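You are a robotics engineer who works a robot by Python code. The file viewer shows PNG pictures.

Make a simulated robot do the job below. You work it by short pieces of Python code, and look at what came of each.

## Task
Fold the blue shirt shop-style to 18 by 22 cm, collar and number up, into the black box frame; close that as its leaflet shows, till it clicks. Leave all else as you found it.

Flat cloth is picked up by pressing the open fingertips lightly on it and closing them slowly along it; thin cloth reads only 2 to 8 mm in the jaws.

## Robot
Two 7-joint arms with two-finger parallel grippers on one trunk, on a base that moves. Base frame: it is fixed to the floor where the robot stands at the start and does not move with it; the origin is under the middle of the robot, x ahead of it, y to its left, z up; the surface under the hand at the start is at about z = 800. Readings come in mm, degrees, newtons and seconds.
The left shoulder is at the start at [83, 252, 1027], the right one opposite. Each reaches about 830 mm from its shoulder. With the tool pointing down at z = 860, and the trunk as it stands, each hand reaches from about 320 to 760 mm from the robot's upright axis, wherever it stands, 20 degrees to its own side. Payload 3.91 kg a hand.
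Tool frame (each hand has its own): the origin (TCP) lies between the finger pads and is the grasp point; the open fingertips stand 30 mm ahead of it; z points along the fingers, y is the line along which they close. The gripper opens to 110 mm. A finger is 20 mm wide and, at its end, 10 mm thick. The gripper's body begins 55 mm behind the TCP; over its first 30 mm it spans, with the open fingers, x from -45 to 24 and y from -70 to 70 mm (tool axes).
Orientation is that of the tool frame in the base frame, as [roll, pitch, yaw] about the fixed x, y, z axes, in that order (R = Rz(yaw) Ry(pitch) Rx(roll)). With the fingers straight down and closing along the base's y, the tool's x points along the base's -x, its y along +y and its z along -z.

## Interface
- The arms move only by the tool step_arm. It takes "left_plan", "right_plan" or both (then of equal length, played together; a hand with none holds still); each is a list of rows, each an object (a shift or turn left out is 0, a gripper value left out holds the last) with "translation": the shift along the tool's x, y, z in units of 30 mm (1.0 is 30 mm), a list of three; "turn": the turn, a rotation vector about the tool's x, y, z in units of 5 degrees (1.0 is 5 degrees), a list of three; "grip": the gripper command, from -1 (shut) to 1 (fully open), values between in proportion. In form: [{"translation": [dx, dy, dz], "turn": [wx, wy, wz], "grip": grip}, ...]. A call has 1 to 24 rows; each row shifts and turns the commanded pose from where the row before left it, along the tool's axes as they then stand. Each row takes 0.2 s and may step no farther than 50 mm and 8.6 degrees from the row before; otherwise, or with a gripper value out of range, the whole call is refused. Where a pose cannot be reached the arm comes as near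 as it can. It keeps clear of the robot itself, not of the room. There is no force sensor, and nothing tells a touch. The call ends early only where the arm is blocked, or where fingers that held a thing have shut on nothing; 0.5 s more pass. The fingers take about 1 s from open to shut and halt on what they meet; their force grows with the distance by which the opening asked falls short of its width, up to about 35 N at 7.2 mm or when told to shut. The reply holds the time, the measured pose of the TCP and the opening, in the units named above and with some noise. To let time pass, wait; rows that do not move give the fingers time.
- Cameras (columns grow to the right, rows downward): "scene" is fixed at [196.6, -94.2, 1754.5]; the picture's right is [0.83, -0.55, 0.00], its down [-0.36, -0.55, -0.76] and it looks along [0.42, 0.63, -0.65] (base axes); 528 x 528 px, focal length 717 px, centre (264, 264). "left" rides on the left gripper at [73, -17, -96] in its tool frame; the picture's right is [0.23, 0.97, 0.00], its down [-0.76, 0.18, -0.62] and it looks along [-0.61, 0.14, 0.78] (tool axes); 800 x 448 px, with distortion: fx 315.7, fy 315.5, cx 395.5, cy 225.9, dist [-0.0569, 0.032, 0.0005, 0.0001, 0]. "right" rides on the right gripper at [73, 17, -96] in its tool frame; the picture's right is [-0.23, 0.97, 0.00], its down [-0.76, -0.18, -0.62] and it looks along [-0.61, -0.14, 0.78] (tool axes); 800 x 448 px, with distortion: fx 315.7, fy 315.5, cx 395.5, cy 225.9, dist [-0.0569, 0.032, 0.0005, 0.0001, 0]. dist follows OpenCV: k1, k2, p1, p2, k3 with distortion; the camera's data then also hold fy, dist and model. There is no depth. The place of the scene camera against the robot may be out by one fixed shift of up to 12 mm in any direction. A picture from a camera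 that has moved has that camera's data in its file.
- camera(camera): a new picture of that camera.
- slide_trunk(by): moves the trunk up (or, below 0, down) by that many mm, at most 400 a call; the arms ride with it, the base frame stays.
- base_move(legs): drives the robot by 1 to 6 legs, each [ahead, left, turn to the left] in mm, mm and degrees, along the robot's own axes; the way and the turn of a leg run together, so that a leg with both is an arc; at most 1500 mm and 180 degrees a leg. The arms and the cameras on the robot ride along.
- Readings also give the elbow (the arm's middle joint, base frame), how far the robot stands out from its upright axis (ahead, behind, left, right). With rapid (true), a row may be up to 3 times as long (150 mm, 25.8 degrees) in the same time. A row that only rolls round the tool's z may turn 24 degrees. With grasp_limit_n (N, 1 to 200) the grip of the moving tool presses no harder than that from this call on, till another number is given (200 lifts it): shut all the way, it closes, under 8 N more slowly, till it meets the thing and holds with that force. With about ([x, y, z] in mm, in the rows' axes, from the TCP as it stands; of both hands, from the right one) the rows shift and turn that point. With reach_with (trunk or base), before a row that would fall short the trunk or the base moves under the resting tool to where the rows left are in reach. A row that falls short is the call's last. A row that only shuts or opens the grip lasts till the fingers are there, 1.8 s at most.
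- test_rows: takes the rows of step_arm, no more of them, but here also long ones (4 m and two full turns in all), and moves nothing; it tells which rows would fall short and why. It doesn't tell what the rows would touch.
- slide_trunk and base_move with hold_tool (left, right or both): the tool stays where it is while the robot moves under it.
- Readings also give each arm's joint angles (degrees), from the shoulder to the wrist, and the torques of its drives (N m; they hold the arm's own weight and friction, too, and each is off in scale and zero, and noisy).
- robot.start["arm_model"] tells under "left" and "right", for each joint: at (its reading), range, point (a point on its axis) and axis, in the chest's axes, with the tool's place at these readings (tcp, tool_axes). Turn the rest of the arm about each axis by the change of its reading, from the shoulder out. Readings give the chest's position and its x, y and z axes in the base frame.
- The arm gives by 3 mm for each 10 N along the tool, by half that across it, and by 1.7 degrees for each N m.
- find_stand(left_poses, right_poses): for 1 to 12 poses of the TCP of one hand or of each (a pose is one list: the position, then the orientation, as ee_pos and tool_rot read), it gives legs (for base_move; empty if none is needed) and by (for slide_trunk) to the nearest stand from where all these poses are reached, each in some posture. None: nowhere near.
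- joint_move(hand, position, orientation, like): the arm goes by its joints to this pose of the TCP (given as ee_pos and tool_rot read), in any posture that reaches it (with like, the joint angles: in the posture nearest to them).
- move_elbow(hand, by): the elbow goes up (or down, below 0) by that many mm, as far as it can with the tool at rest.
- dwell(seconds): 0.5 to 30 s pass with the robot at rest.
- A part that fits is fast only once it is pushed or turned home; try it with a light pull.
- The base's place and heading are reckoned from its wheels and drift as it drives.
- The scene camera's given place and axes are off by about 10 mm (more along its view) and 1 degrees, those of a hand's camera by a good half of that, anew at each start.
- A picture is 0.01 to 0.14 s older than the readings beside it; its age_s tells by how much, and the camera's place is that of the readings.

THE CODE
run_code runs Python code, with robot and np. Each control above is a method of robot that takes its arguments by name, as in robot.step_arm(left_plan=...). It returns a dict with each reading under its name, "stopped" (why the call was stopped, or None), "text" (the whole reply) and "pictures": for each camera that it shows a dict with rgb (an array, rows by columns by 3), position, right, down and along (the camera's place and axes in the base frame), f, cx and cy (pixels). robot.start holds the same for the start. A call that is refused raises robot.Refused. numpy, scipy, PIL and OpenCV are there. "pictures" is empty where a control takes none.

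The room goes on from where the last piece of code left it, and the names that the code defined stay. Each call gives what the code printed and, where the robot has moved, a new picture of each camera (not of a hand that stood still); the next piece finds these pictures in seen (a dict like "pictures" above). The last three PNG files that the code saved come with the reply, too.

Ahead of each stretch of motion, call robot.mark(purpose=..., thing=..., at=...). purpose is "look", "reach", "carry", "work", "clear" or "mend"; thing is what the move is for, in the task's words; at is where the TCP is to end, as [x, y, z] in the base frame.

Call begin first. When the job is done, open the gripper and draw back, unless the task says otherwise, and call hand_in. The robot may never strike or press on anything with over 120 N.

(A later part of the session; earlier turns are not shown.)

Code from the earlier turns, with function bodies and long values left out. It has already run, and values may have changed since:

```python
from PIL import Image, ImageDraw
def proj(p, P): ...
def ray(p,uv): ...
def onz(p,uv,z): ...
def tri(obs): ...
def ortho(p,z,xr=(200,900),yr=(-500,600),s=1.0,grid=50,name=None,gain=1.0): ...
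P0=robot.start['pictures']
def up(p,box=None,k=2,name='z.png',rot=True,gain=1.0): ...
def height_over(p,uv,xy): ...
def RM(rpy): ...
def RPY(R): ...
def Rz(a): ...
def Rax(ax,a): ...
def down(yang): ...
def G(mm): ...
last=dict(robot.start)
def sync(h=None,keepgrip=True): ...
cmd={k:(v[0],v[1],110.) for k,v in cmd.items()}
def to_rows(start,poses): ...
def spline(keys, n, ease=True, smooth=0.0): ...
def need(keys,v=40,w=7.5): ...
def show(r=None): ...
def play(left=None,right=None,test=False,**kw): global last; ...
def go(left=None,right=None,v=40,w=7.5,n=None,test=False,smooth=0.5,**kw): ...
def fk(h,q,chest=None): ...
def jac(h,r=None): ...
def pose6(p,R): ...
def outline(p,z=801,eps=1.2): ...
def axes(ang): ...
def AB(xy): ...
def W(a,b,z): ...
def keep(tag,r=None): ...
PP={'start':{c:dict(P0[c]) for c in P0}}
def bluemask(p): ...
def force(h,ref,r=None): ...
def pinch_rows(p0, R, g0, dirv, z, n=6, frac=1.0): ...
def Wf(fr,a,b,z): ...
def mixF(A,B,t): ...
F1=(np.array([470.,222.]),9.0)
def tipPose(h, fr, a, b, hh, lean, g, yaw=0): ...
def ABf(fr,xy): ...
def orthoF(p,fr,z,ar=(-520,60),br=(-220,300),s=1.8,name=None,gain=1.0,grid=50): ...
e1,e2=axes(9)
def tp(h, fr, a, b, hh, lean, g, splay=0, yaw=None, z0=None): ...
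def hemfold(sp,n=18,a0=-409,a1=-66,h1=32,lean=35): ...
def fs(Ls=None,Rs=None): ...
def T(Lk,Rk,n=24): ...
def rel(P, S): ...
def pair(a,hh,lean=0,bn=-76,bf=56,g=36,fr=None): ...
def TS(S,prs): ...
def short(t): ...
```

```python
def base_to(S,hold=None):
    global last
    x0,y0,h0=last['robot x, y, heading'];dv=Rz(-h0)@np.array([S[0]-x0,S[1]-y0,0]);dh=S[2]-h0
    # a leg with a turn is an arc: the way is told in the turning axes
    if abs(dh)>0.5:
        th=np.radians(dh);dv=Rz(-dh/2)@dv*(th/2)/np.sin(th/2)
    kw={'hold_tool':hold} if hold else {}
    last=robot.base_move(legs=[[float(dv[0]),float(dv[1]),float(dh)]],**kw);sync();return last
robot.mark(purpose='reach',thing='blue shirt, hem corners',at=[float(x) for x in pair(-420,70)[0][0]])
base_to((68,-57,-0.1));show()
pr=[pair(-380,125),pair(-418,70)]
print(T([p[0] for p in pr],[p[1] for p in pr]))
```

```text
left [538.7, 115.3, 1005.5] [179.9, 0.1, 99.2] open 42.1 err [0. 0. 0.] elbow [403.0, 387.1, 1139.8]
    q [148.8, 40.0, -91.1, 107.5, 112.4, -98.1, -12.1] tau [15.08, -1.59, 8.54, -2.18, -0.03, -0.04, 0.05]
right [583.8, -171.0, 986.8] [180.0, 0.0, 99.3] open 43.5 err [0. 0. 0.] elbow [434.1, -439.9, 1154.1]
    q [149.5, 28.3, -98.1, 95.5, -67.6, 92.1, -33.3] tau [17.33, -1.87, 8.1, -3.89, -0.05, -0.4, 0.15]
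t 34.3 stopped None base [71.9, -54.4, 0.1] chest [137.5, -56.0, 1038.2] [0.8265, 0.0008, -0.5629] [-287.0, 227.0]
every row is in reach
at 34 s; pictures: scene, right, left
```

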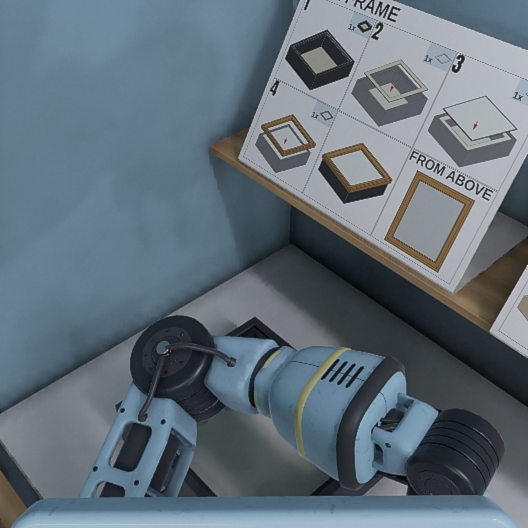

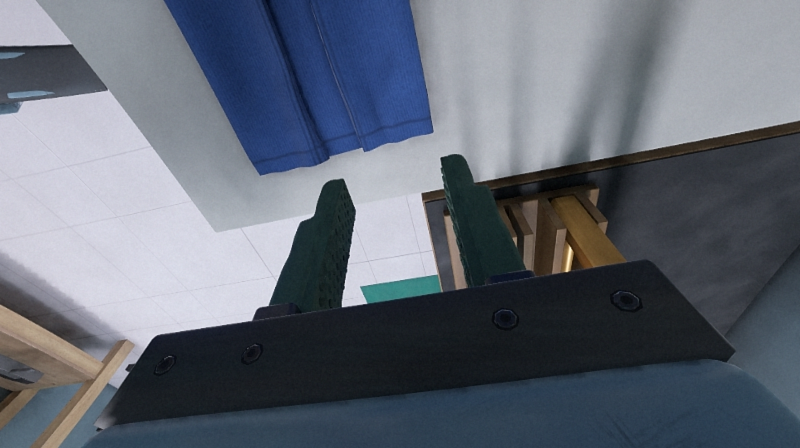

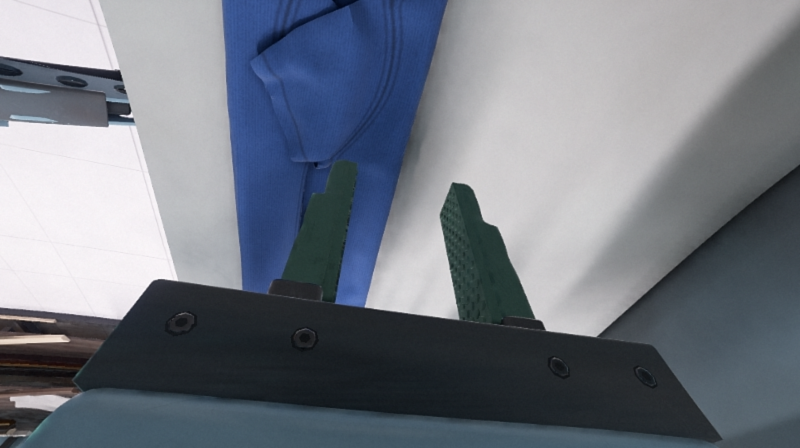

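```python
keep('h5b')
def gop(prs,**kw): return go(left=[p[0] for p in prs],right=[p[1] for p in prs],**kw)
r=gop([pair(-380,125),pair(-418,60)],v=42,w=8,test=True)
if 'every row' in r['text']:
    gop([pair(-380,125),pair(-418,60)],v=42,w=8);show();d=keep('h6')
    orthoF(d['left'],F1,809,name='a.png',ar=(-560,-200),br=(-200,200),s=2.2);orthoF(d['right'],F1,809,name='b.png',gain=1.3,ar=(-560,-200),br=(-200,200),s=2.2)
```

```text
every row is in reach
left [460.0, -203.3, 894.8] [179.8, 0.0, -171.0] open 35.9 err [-0.3 -0.6 -0.2] elbow [469.0, 104.1, 1095.1]
    q [136.5, -10.8, -91.5, 86.8, 102.3, -87.2, 106.0] tau [15.95, 2.72, 9.16, -1.01, -0.09, 0.06, 0.11]
right [590.7, -182.5, 895.8] [180.0, 0.1, 9.0] open 37.5 err [-0.  -0.4 -0.2] elbow [436.0, -442.0, 1150.0]
    q [150.1, 28.3, -114.0, 100.0, -69.0, 76.0, 55.3] tau [18.25, -1.56, 7.83, -3.84, -0.06, -0.25, 0.13]
t 38.1 stopped None base [72.1, -54.5, 0.1] chest [137.9, -56.2, 1038.6] [0.8266, 0.0009, -0.5627] [-287.0, 227.0]
at 38 s; pictures: scene, right, left, a.png, b.png
```

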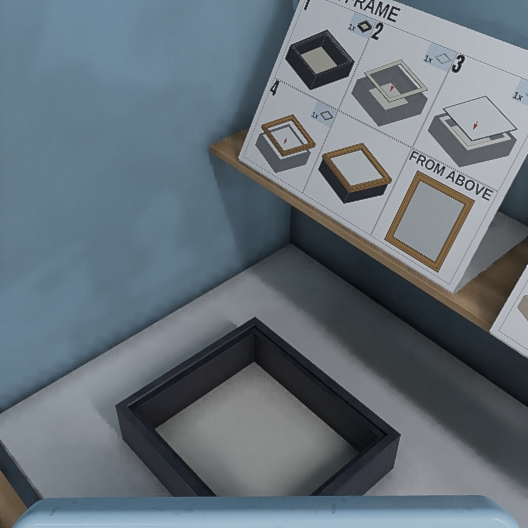

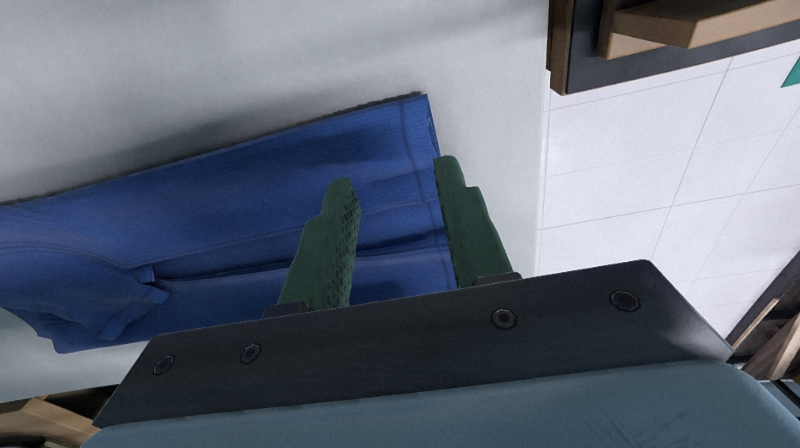

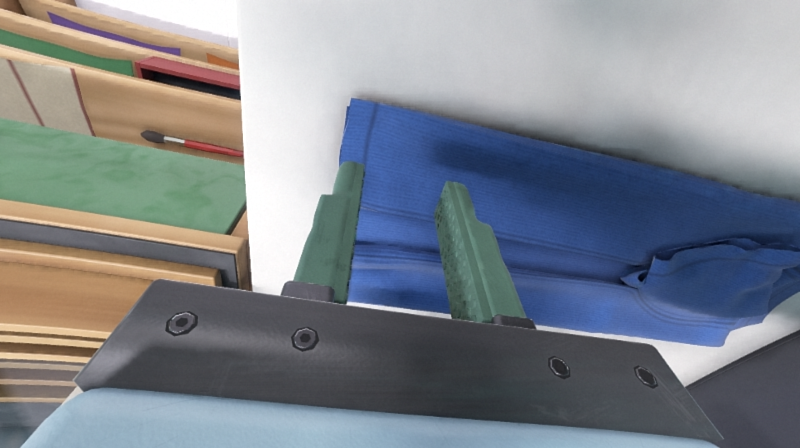

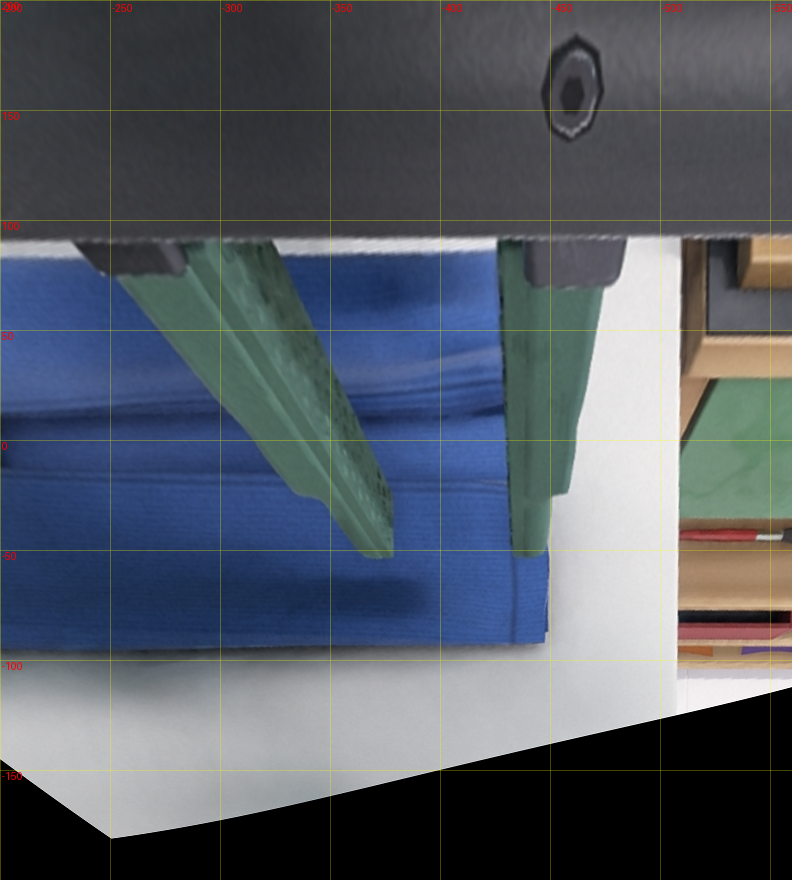

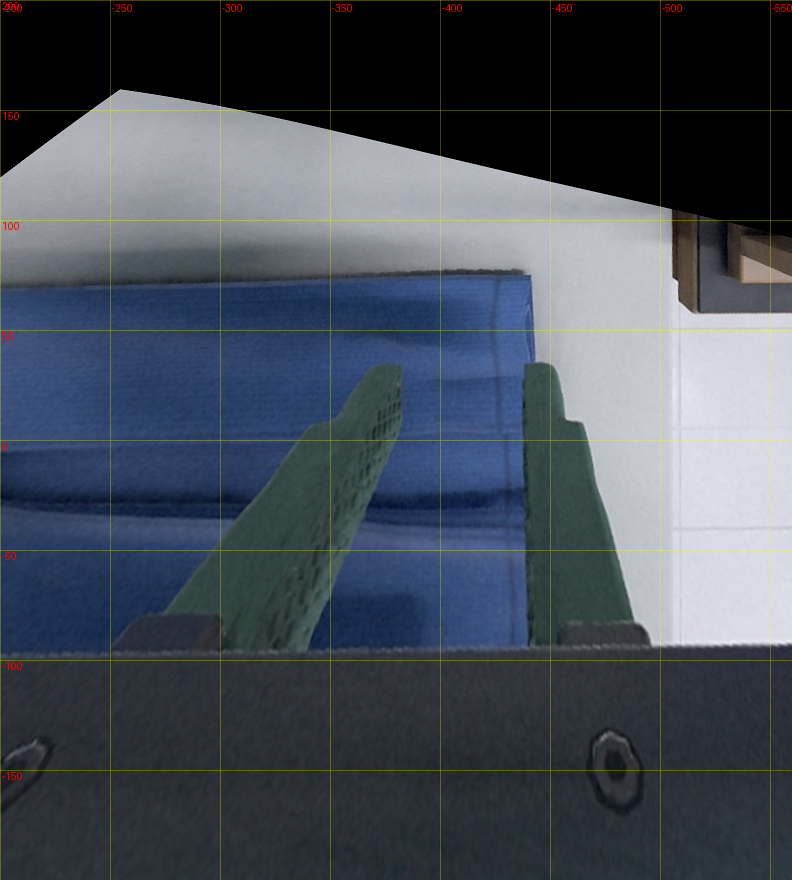

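```python
up(d['right'],(0,330,200,448),6,'c.png',gain=1.8)
Lk=[tp('left',F1,-421,-73,20,0,38),tp('left',F1,-421,-73,-1,0,38)];Rk=[tp('right',F1,-415,57,20,0,38),tp('right',F1,-415,57,-1,0,38)]
robot.mark(purpose='reach',thing='blue shirt, hem corners',at=[float(x) for x in Lk[-1][0]])
go(left=Lk,right=Rk,v=20);show();d=keep('h7')
```

```text
left [463.7, -205.5, 836.7] [-180.0, 0.2, -171.0] open 37.0 err [-0.1 -0.3  2.7] elbow [472.1, 99.9, 1066.1]
    q [132.0, -11.5, -97.1, 86.7, 97.9, -81.9, 106.2] tau [13.96, 1.16, 7.32, -0.28, 0.13, 0.0, 0.06]
right [591.6, -179.2, 837.9] [-180.0, -0.1, 9.0] open 37.3 err [ 0.4 -0.2  2.9] elbow [448.0, -435.0, 1125.0]
    q [145.3, 26.9, -117.6, 100.5, -73.8, 70.0, 57.3] tau [15.37, -2.29, 5.97, -2.81, -0.07, -0.55, 0.15]
t 39.7 stopped None base [72.1, -54.5, 0.1] chest [137.5, -56.1, 1037.9] [0.8266, 0.0008, -0.5629] [-287.0, 227.0]
at 40 s; pictures: scene, right, left, c.png
```

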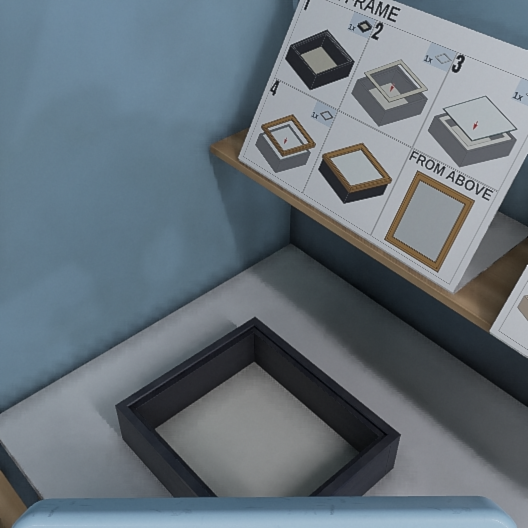

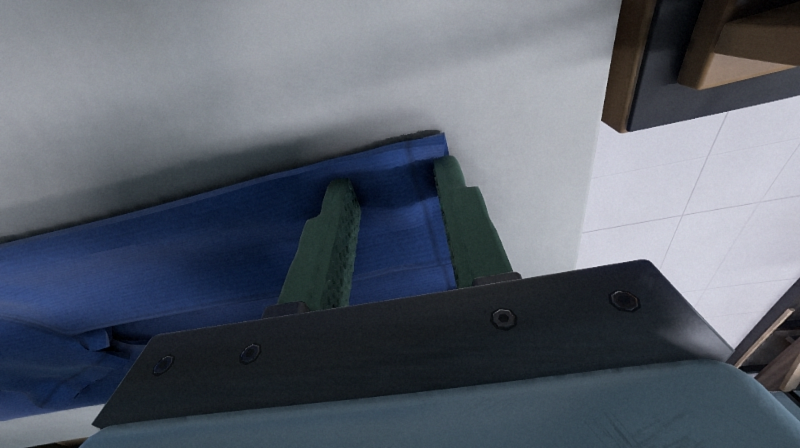

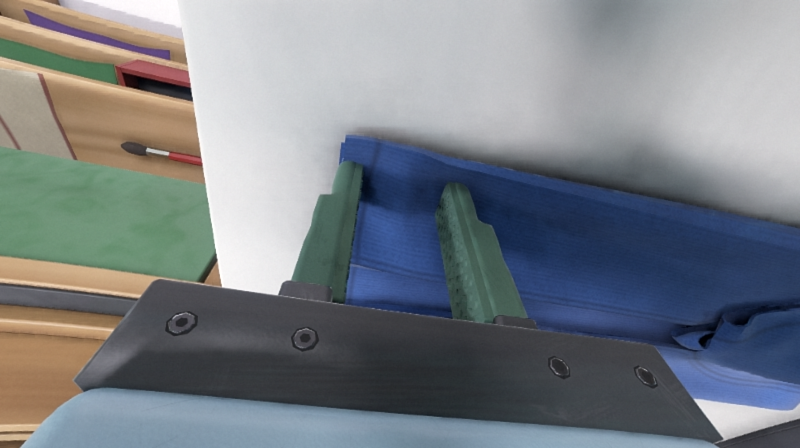

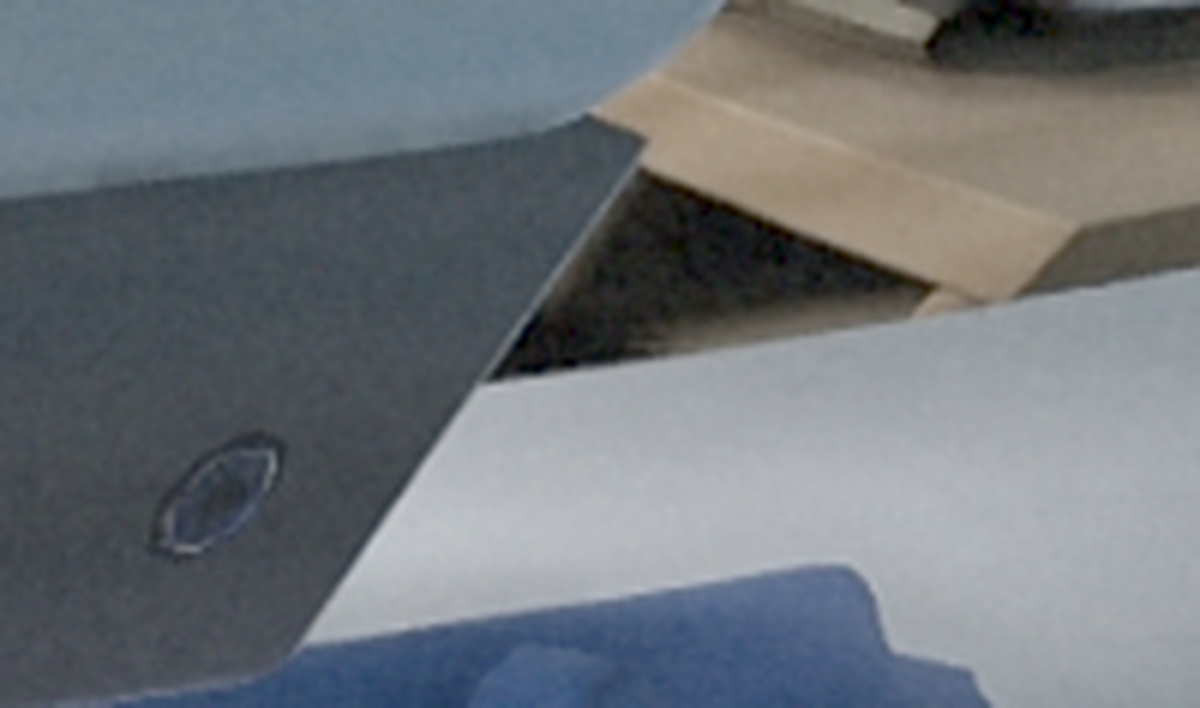

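```python
robot.mark(purpose='work',thing='blue shirt, pinch the hem',at=[float(x) for x in tp('left',F1,-404,-73,-1,0,0)[0]])
play(left=pinch_rows(cmd['left'][0],cmd['left'][1],38,e1,834,n=5),right=pinch_rows(cmd['right'][0],cmd['right'][1],38,e1,835,n=5))
show();d=keep('p3')
for z in (650,700,750,800): print(z,onz(PP['h6']['right'],[(20,410),(92,436),(0,414)],z)[:,:2].ravel(),onz(PP['h6']['scene'],[(0,469),(22,505)],z)[:,:2].ravel())
```

```text
left [460.8, -190.1, 837.5] [-179.6, 0.4, -170.9] open 6.5 err [-0.4 -1.2  3.5] elbow [475.7, 117.0, 1067.0]
    q [132.2, -8.6, -97.0, 91.1, 97.3, -81.5, 107.8] tau [13.14, 1.01, 6.52, -0.08, 0.28, -0.41, 0.03]
right [588.8, -163.3, 837.9] [179.9, 0.1, 8.8] open 4.6 err [ 0.2 -0.6  2.9] elbow [453.1, -421.8, 1125.0]
    q [145.0, 24.6, -116.8, 99.8, -73.5, 70.2, 59.1] tau [15.15, -1.38, 6.33, -2.52, 0.05, -0.74, 0.08]
t 41.8 stopped None base [72.1, -54.5, 0.1] chest [137.5, -56.4, 1037.8] [0.8265, 0.001, -0.5629] [-287.0, 227.0]
650 [-151.4  850.3 -367.   820.  -163.1  907.2] [203.6 765.8 212.5 675.9]
700 [ -31.6  697.8 -215.5  672.   -41.5  746.3] [203.3 726.8 211.8 641.1]
750 [ 88.3 545.3 -64.  523.9  80.1 585.4] [203.  687.9 211.  606.2]
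800 [208.2 392.8  87.6 375.8 201.7 424.6] [202.7 649.  210.3 571.3]
at 42 s; pictures: scene, right, left
```

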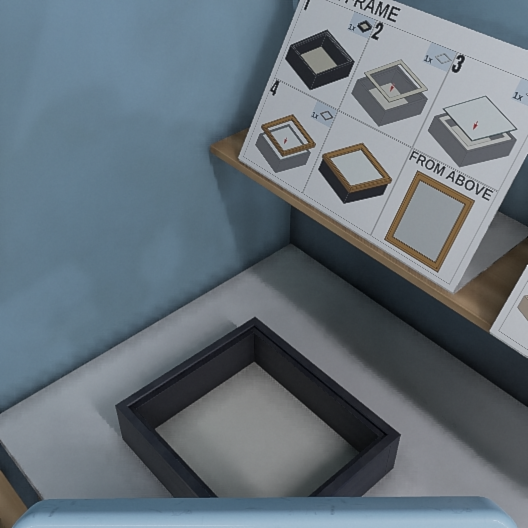

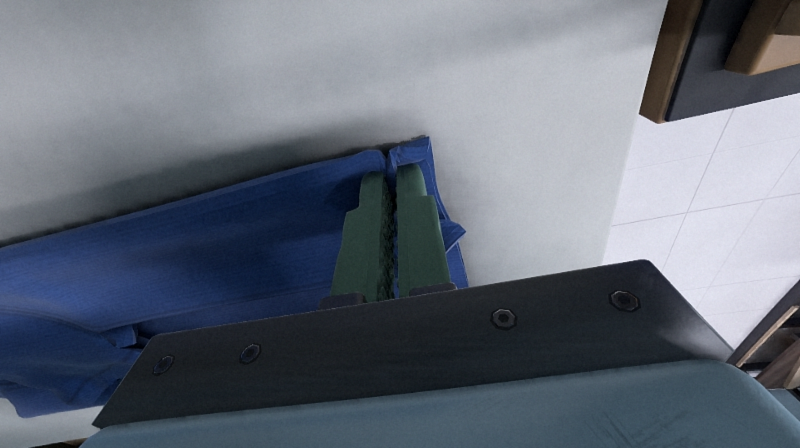

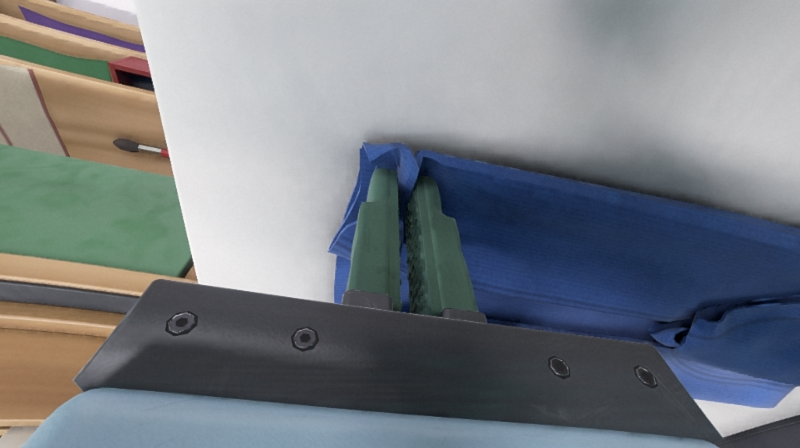

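```python
def hp(a,hh,lean,g=0,bl=-73,br=57,da=6): return tp('left',F1,a,bl,hh,lean,g),tp('right',F1,a+da,br,hh,lean,g)
prs=[hp(-400,20,2),hp(-375,65,6),hp(-320,110,11),hp(-235,135,16)]
r=gop(prs,test=True,v=28)
if 'every row' in r['text']:
    robot.mark(purpose='work',thing='blue shirt, fold the hem up to the collar',at=[float(x) for x in prs[-1][0][0]])
    gop(prs,v=28);show();d=keep('f6')
```

```text
every row is in reach
left [433.3, -13.6, 969.1] [-164.2, 0.0, -171.0] open 6.2 err [-0.1 -0.2  0.3] elbow [442.9, 342.9, 1110.0]
    q [139.3, 31.2, -80.1, 127.5, 106.3, -80.8, 107.5] tau [13.77, 0.18, 8.23, -2.07, -0.01, 0.18, 0.0]
right [560.6, 12.8, 969.7] [164.2, -0.1, 9.0] open 4.3 err [-0.2 -0.1 -0.1] elbow [436.9, -221.0, 1184.0]
    q [154.9, -10.3, -108.0, 70.1, -60.3, 94.9, 63.6] tau [16.9, 4.47, 5.98, -5.49, -0.32, -0.19, 0.12]
t 44.4 stopped None base [72.1, -54.5, 0.1] chest [138.0, -56.4, 1038.5] [0.8266, 0.0009, -0.5628] [-287.0, 227.0]
at 45 s; pictures: scene, right, left
```

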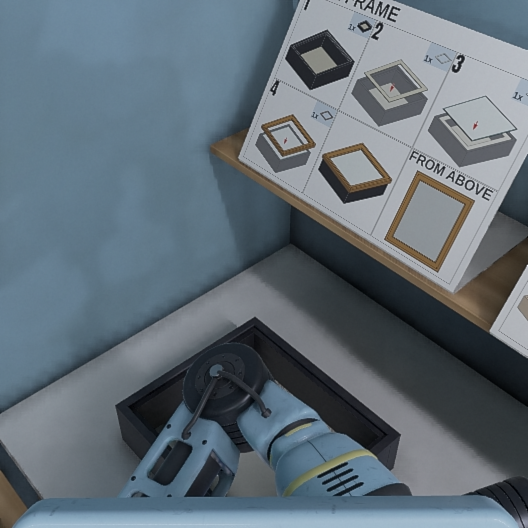

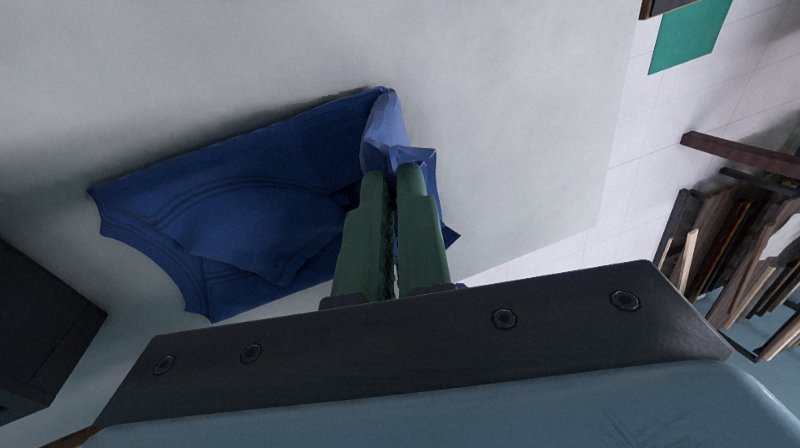

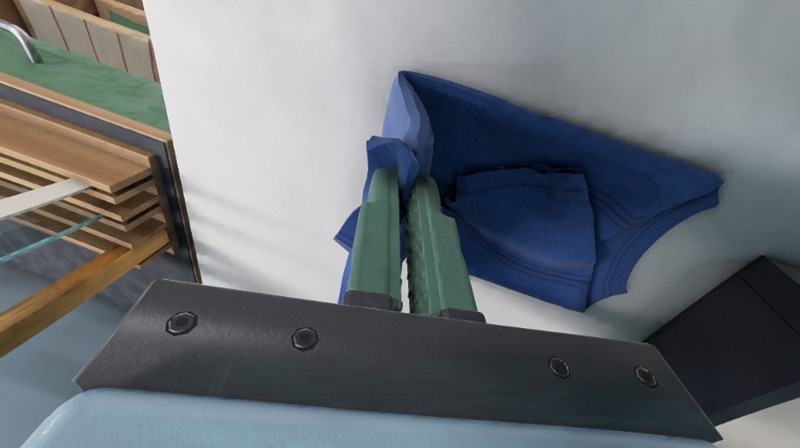

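```python
rest=[hp(-235,135,16),hp(-140,112,24),hp(-90,70,30),hp(-62,32,33),hp(-35,55,32)]
for S_ in [(72,-54,24),(72,-54,27),(72,-54,30),(60,-45,26)]:
    print(S_,short(TS(S_,rest)),'| pick',short(TS(S_,[pair(-212,100),pair(-212,0)])))
```

```text
(72, -54, 24) right r21 the arm would meet the robot's body | pick OK
(72, -54, 27) right r23 the arm would meet the robot's body | pick OK
(72, -54, 30) right r24 the arm would meet the robot's body | pick OK
(60, -45, 26) right r23 the arm would meet the robot's body | pick OK
at 45 s; pictures: scene
```

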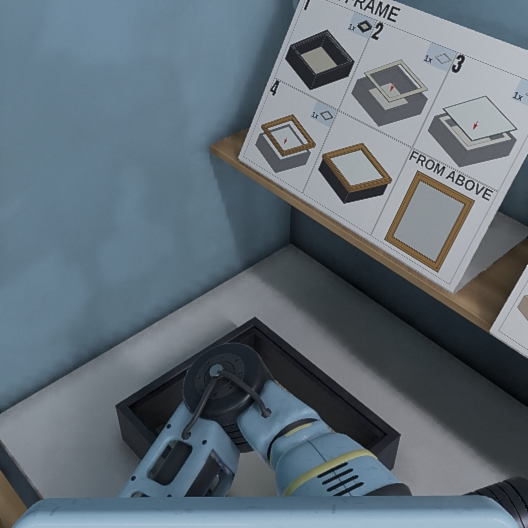

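```python
print('L neck/shoulder',ABf(F1,onz(d['left'],[(718,204),(724,181),(626,292)],806)).ravel(),' box',ABf(F1,onz(d['left'],[(764,255)],803)))
print('R neck/shoulder',ABf(F1,onz(d['right'],[(101,234),(87,191),(188,313),(213,323)],806)).ravel(),' box',ABf(F1,onz(d['right'],[(107,315)],803)))
def toTool(p,uv,axis,val):
    dv=p['Rt'].T@ray(p,uv)[0];o=p['Rt'].T@(p['position']-p['tcp']);return o+dv*(val-o[axis])/dv[axis]
print('plate corners',toTool(d['left'],(155,281),2,-55),toTool(d['left'],(655,345),2,-55))
rest=[hp(-235,135,16),hp(-145,112,20),hp(-97,72,22),hp(-70,36,22),hp(-48,62,22)]
for S_ in [(72,-54,24),(72,-54,27)]: print(S_,short(TS(S_,rest)))
robot.mark(purpose='work',thing='blue shirt, fold the hem up to the collar',at=[float(x) for x in rest[3][0][0]])
c0=dict(cmd)
base_to((72,-54,27),hold='both');show();print(cmd['left'][0]-c0['left'][0],cmd['right'][0]-c0['right'][0]);d=keep('f7')
```

```text
L neck/shoulder [-10.6 -71.7 -20.6 -88.4  -9.2  33.5]  box [[ 49.2 -43.7]]
R neck/shoulder [  -2.5   26.3  -20.2   61.6   -4.8  -84.1  -16.7 -109.2]  box [[ 57.2 -54.1]]
plate corners [ 16.9 -52.  -55. ] [ 19.  60. -55.]
(72, -54, 24) OK
(72, -54, 27) OK
left [433.8, -11.7, 969.1] [-163.9, 0.0, -170.9] open 6.2 err [0. 0. 0.] elbow [330.1, 330.0, 1106.2]
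    q [137.1, 0.5, -79.7, 102.8, 106.0, -81.0, 86.4] tau [14.94, 1.99, 9.44, -1.34, 0.1, 0.2, 0.04]
right [561.1, 14.6, 969.7] [164.1, 0.0, 9.3] open 4.3 err [0. 0. 0.] elbow [536.0, -235.9, 1214.9]
    q [164.1, 25.6, -118.4, 103.7, -58.7, 91.0, 82.6] tau [15.69, -2.02, 6.81, -5.56, -0.14, -0.01, 0.08]
t 49.1 stopped None base [73.5, -55.9, 27.2] chest [130.4, -25.6, 1037.9] [0.7354, 0.3767, -0.5633] [-287.0, 227.0]
[0.4 1.7 0.3] [ 0.3  1.7 -0.1]
at 49 s; pictures: scene
```

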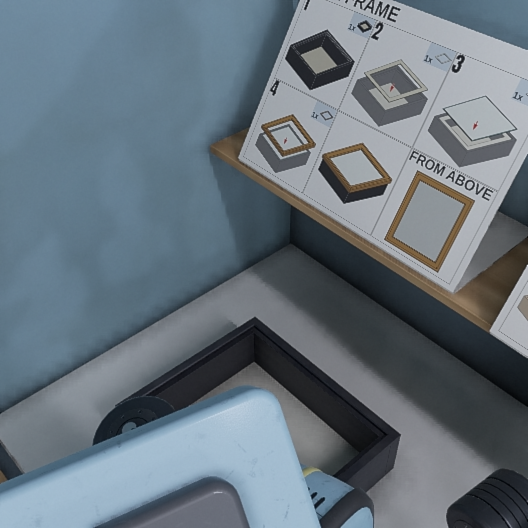

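```python
for c in ('left','right'):
    A=np.array(orthoF(PP['f6'][c],F1,806,ar=(-330,120),br=(-200,200),s=2,gain=1.3));B=np.array(orthoF(PP['f7'][c],F1,806,ar=(-330,120),br=(-200,200),s=2,gain=1.3))
    Image.fromarray(np.hstack([A,B])).save(f'{c}.png')
```

```text
at 49 s; pictures: left.png, right.png
```

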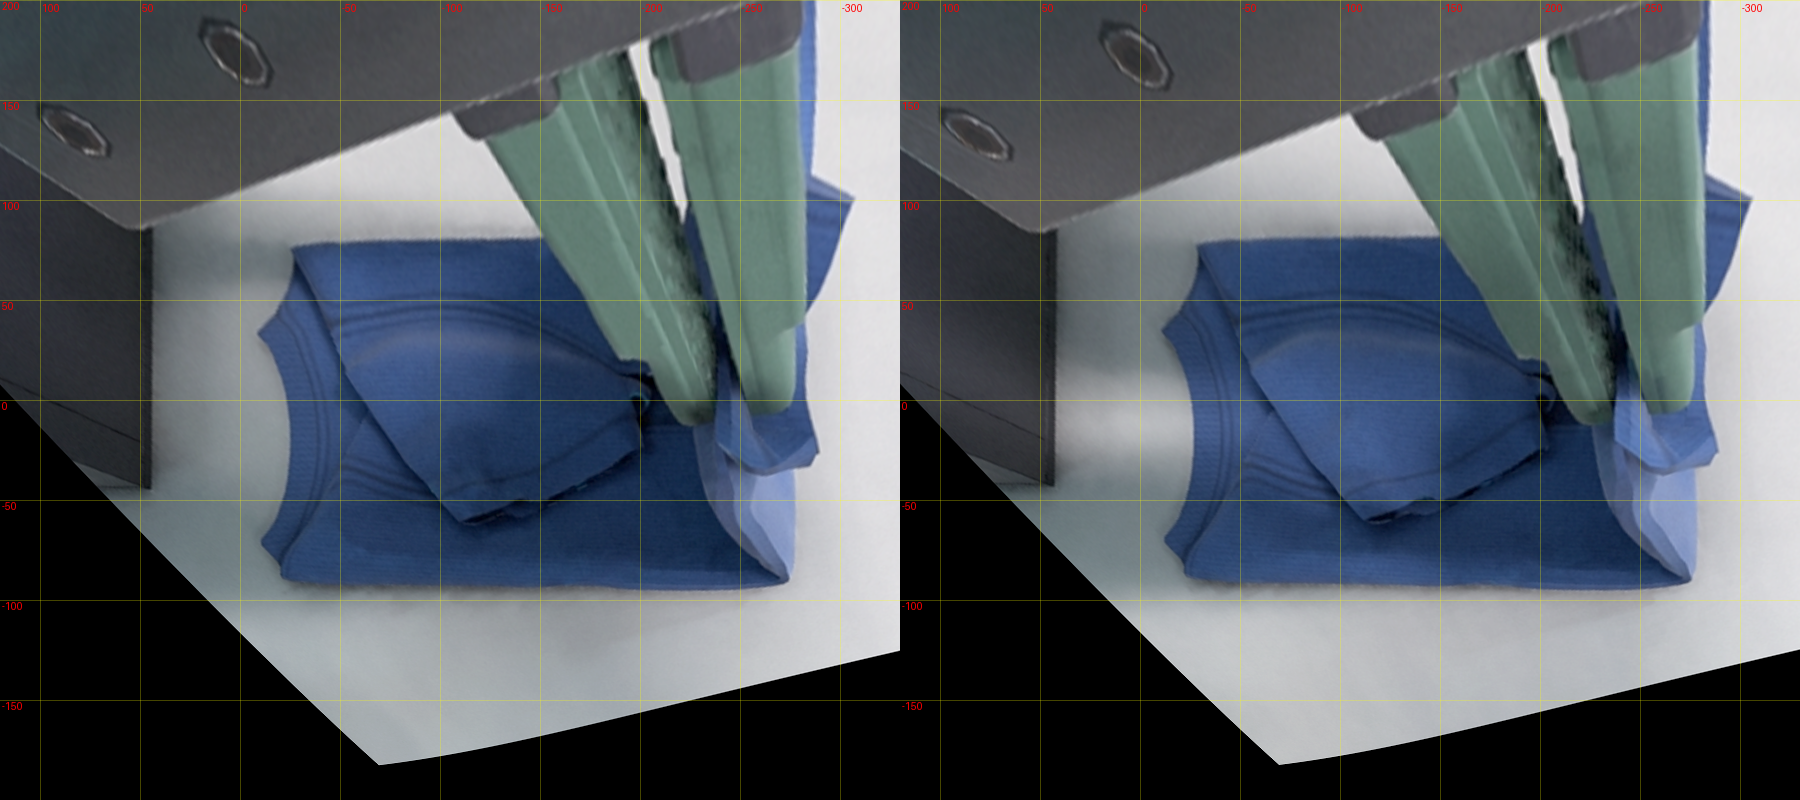

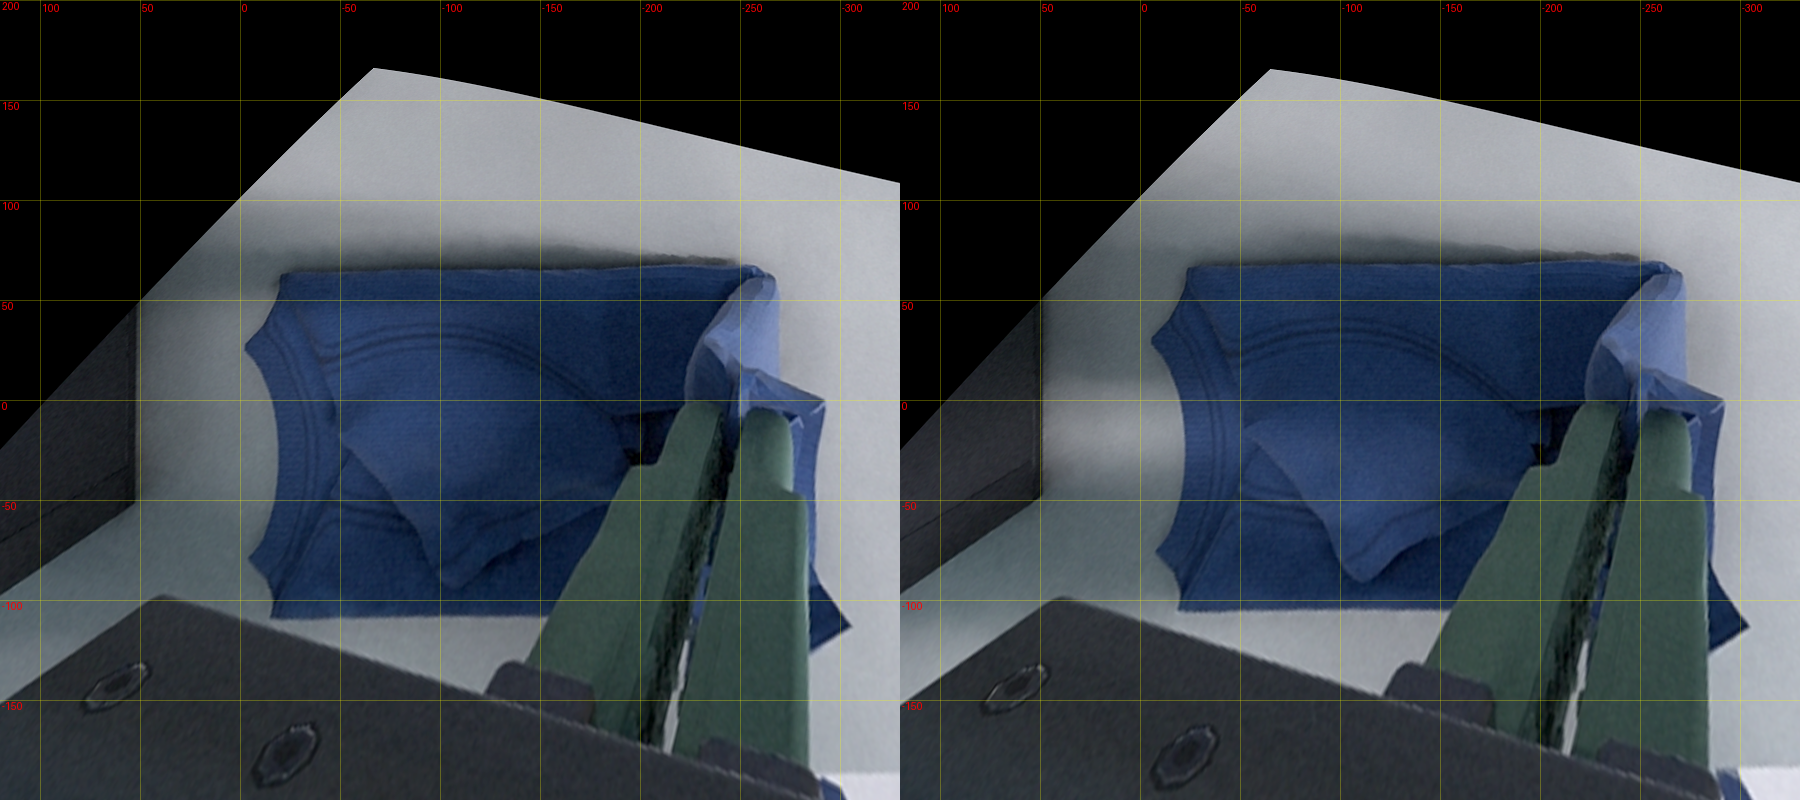

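```python
prs=[hp(-150,114,20,bl=-73,br=56),hp(-102,76,22,bl=-74,br=54),hp(-74,36,22,bl=-74,br=53)]
r=gop(prs,test=True,v=26)
if 'every row' in r['text']:
    gop(prs,v=26);show();d=keep('f8')
    for c in ('left','right'): orthoF(d[c],F1,812,ar=(-330,120),br=(-200,200),s=2,gain=1.3,name=f'{c}.png')
```

```text
every row is in reach
left [406.2, 148.7, 868.5] [-158.3, 0.1, -170.9] open 6.2 err [-0.5  0.3 -0.3] elbow [228.1, 476.2, 1016.9]
    q [121.8, 31.8, -83.9, 121.7, 97.5, -74.5, 71.1] tau [15.65, -0.49, 8.74, 0.48, 0.09, 0.33, 0.08]
right [531.7, 174.8, 870.0] [158.1, -0.3, 8.8] open 4.3 err [0.5 0.6 0.2] elbow [520.1, -55.1, 1120.9]
    q [143.0, -3.5, -113.7, 72.5, -65.2, 95.3, 86.6] tau [19.74, 1.54, 6.76, -4.17, -0.12, 0.02, 0.16]
t 51.6 stopped None base [73.5, -55.9, 27.2] chest [130.5, -25.6, 1037.9] [0.7353, 0.3767, -0.5634] [-287.0, 227.0]
at 52 s; pictures: scene, right, left, left.png, right.png
```

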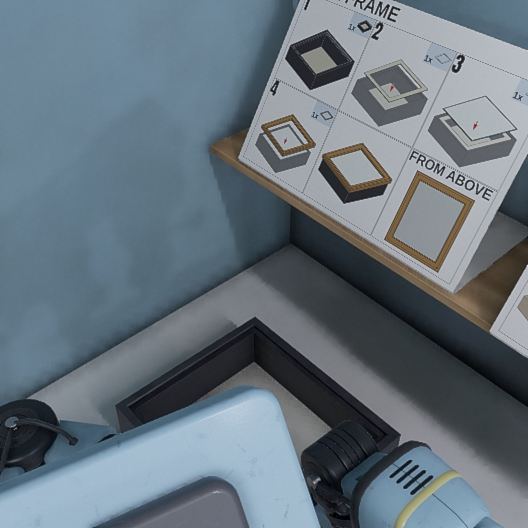

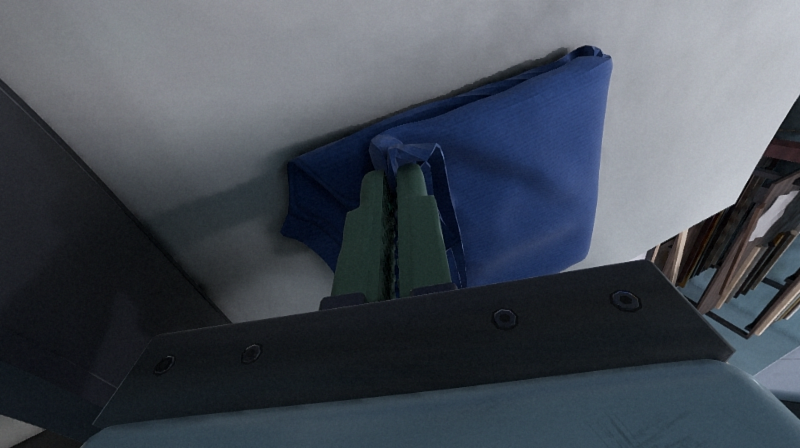

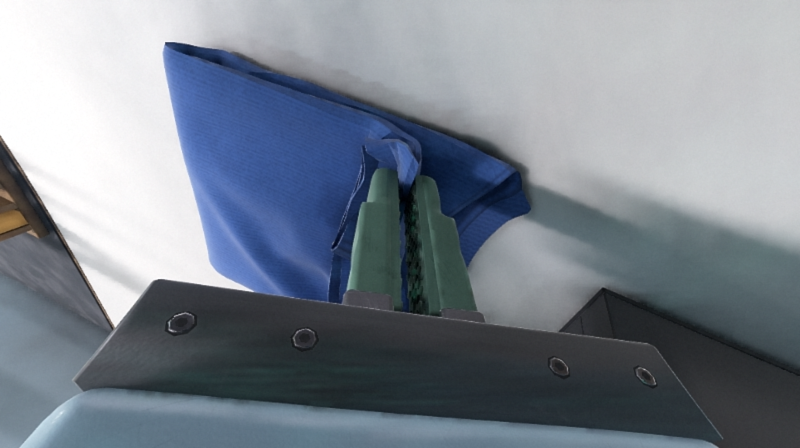

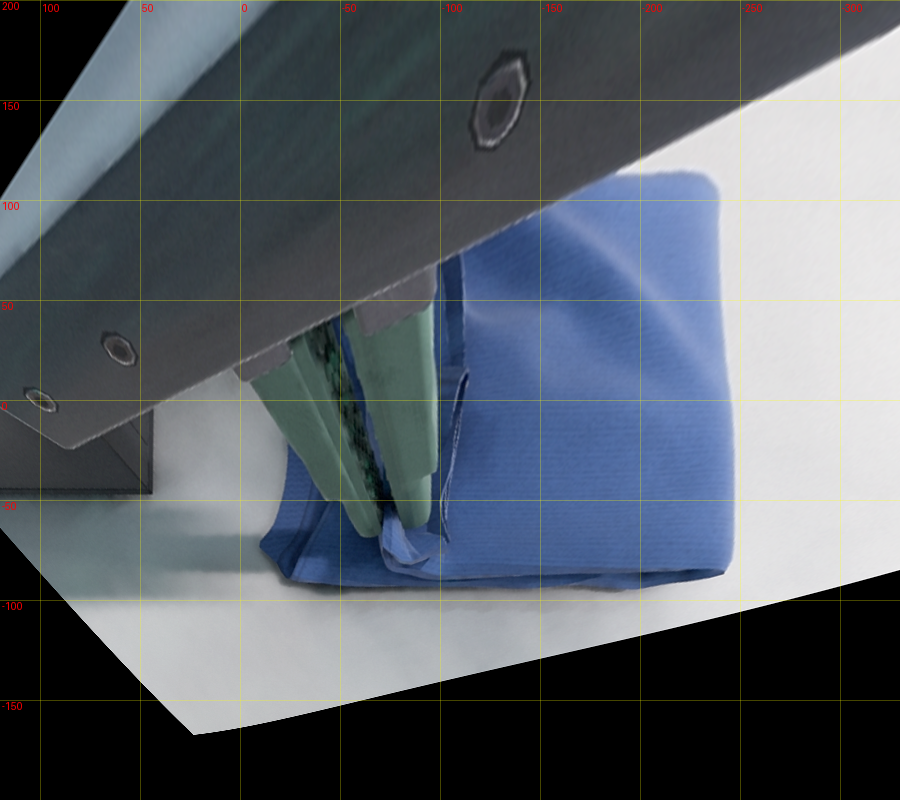

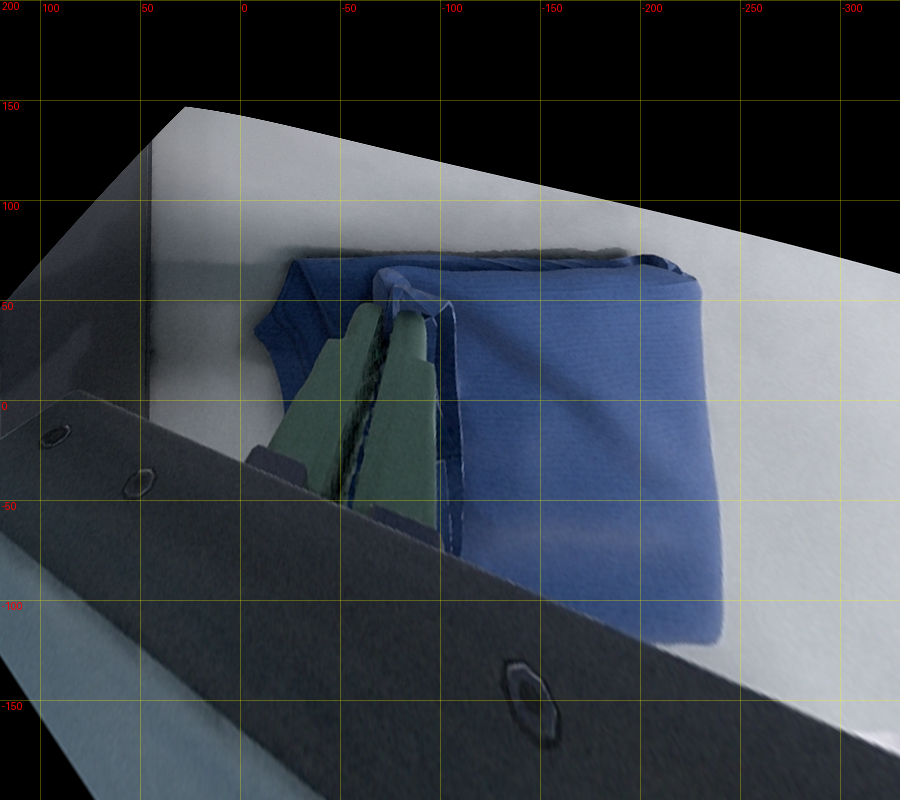

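```python
robot.mark(purpose='clear',thing='blue shirt, let go of the hem',at=[float(x) for x in hp(-150,130,0)[0][0]])
seq=[(-74,36,22,0),(-74,38,22,17),(-71,42,22,32),(-64,48,22,38),(-54,60,22,38)]
prs=[hp(a,h,l,g,bl=-74,br=53,da=-1) for a,h,l,g in seq]
play(left=[p[0] for p in prs],right=[p[1] for p in prs])
prs=[hp(-60,100,14,38,bl=-74,br=53,da=0),hp(-150,135,0,40,bl=-74,br=54,da=0)]
gop(prs,v=32);show();d=keep('h8')
for c in ('left','right'): orthoF(d[c],F1,815,ar=(-330,120),br=(-200,200),s=2,gain=1.3,name=f'{c}.png')
```

```text
left [420.0, 61.8, 970.1] [180.0, -0.1, -170.8] open 41.0 err [-0.4 -0.5  0.1] elbow [314.0, 350.2, 1130.1]
    q [141.4, 4.9, -82.5, 105.2, 109.0, -93.8, 84.2] tau [14.41, 1.55, 8.89, -2.09, -0.03, 0.02, 0.04]
right [546.4, 82.2, 971.5] [179.9, -0.2, 9.0] open 41.0 err [-0.4 -0.1  0.5] elbow [559.9, -224.9, 1173.0]
    q [153.5, 26.4, -103.7, 101.2, -64.6, 85.5, 88.8] tau [16.46, -1.84, 7.67, -4.57, -0.05, -0.28, 0.12]
t 55.2 stopped None base [73.5, -55.9, 27.2] chest [130.3, -25.6, 1038.8] [0.7357, 0.3771, -0.5626] [-287.0, 227.0]
at 55 s; pictures: scene, right, left, left.png, right.png
```

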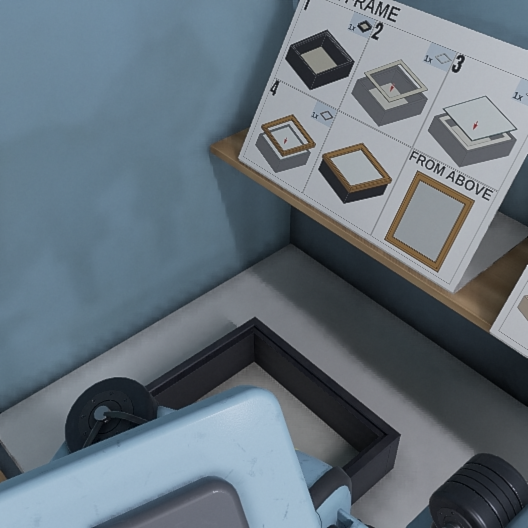

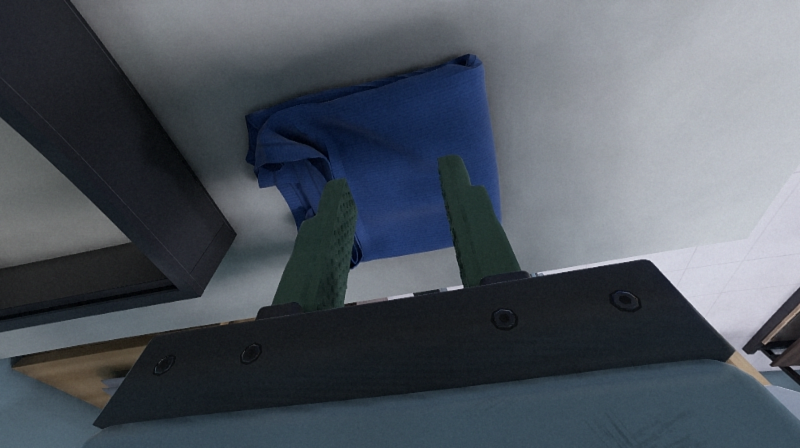

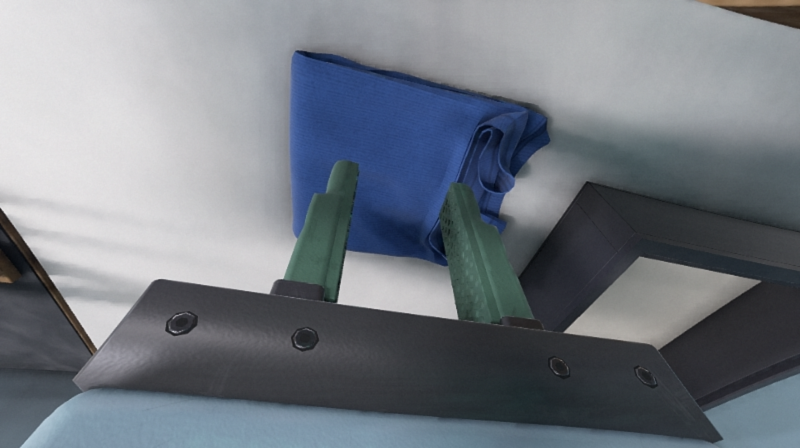

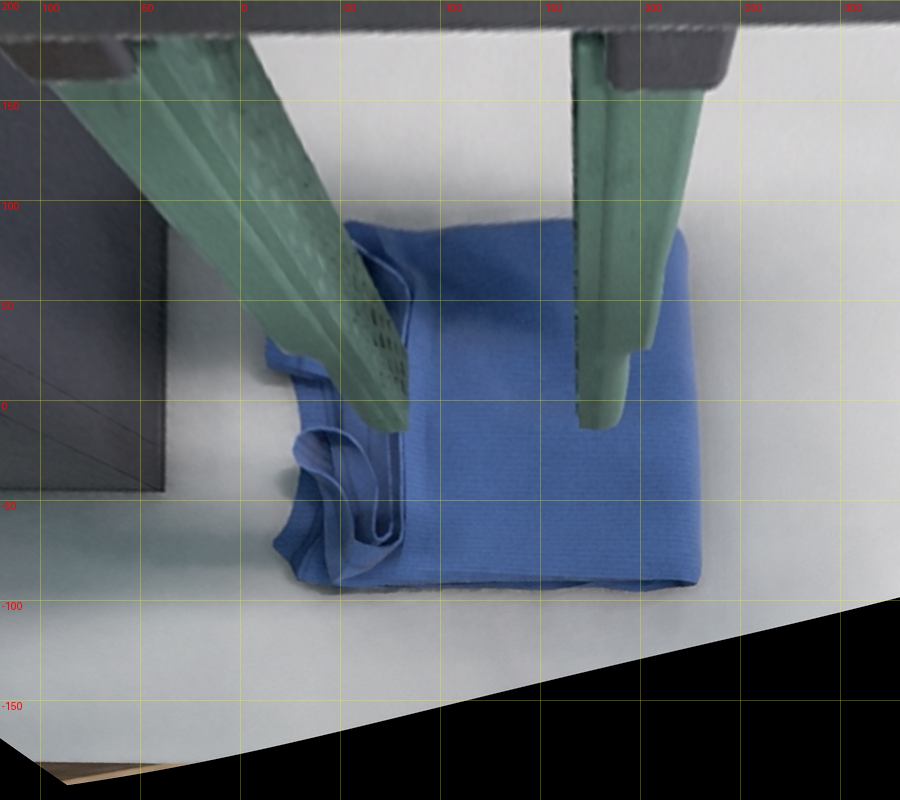

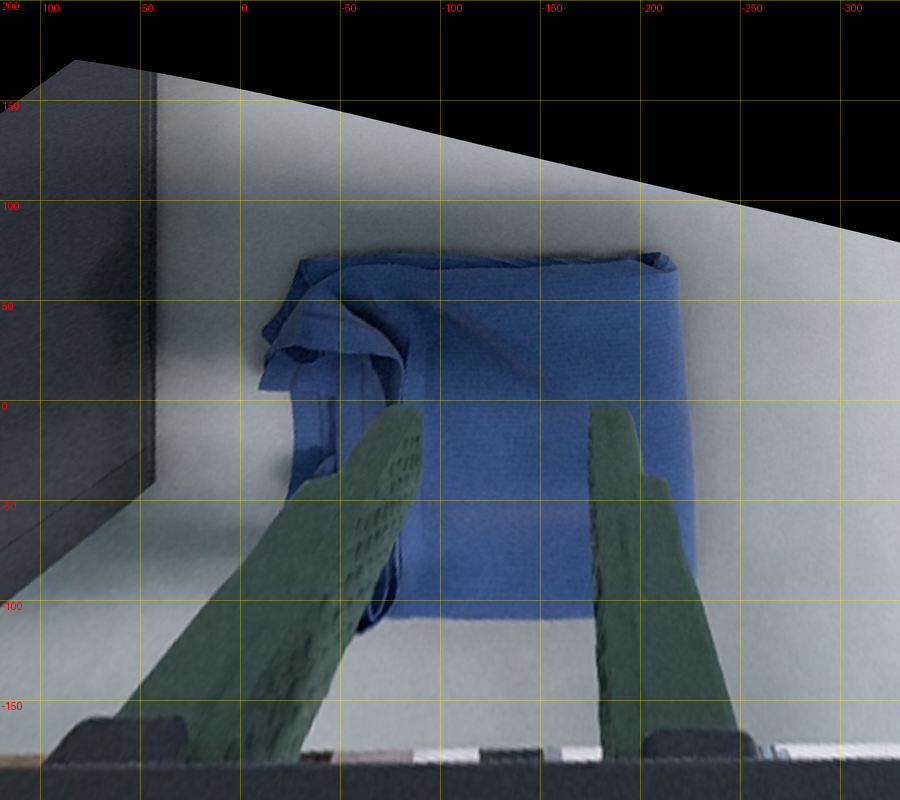

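```python
Sx=PP['h6']['scene']
up(Sx,(100,300,420,510),4.5,'a.png',rot=False,gain=1.8)
top=[(116.3,406.3),(254.5,317),(400.5,435)];print('scene top',ABf(F1,onz(Sx,top,888)))
print('scene floor',ABf(F1,onz(Sx,[(155,428.5),(254,361.5)],812)))
print('L start top',ABf(F1,onz(P0['left'],[(413.3,288.3),(700.7,300.7)],888)),'floor',ABf(F1,onz(P0['left'],[(647.3,237.3)],812)))
print('now L',ABf(F1,onz(d['left'],[(587,181)],803)),'R',ABf(F1,onz(d['right'],[(237,235)],803)),ABf(F1,onz(d['right'],[(201,296)],888)))
for S_ in [(150,0,45),(150,0,55),(150,0,65),(200,10,45),(200,10,55),(200,10,65),(225,25,50),(225,25,60),(225,25,70)]:
    print(S_,[short(TS(S_,[pair(150,200,0,38,164),pair(265,45,l,38,164)])) for l in (0,15)])
```

```text
scene top [[378.4 -28.7]
 [379.2 250.7]
 [ 57.3 246.4]]
scene floor [[356.8  17.7]
 [355.6 227.5]]
L start top [[ 49.2 241.2]
 [365.3 239.7]] floor [[339.9 215.5]]
now L [[ 48.5 -40.9]] R [[ 52.8 -50. ]] [[ 52.1 -50.1]]
(150, 0, 45) ["right r20 the arm would meet the robot's body", "right r16 the arm would meet the robot's body"]
(150, 0, 55) ['OK', 'right r22 the arm is stretched']
(150, 0, 65) ["left r11 the arm would meet the robot's body", "left r11 the arm would meet the robot's body"]
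(200, 10, 45) ["right r22 the arm would meet the robot's body", "right r17 the arm would meet the robot's body"]
(200, 10, 55) ['OK', "right r24 the arm would meet the robot's body"]
(200, 10, 65) ['OK', 'OK']
(225, 25, 50) ['OK', "right r23 the arm would meet the robot's body"]
(225, 25, 60) ['OK', 'OK']
(225, 25, 70) ['OK', 'OK']
at 55 s; pictures: scene, a.png
```

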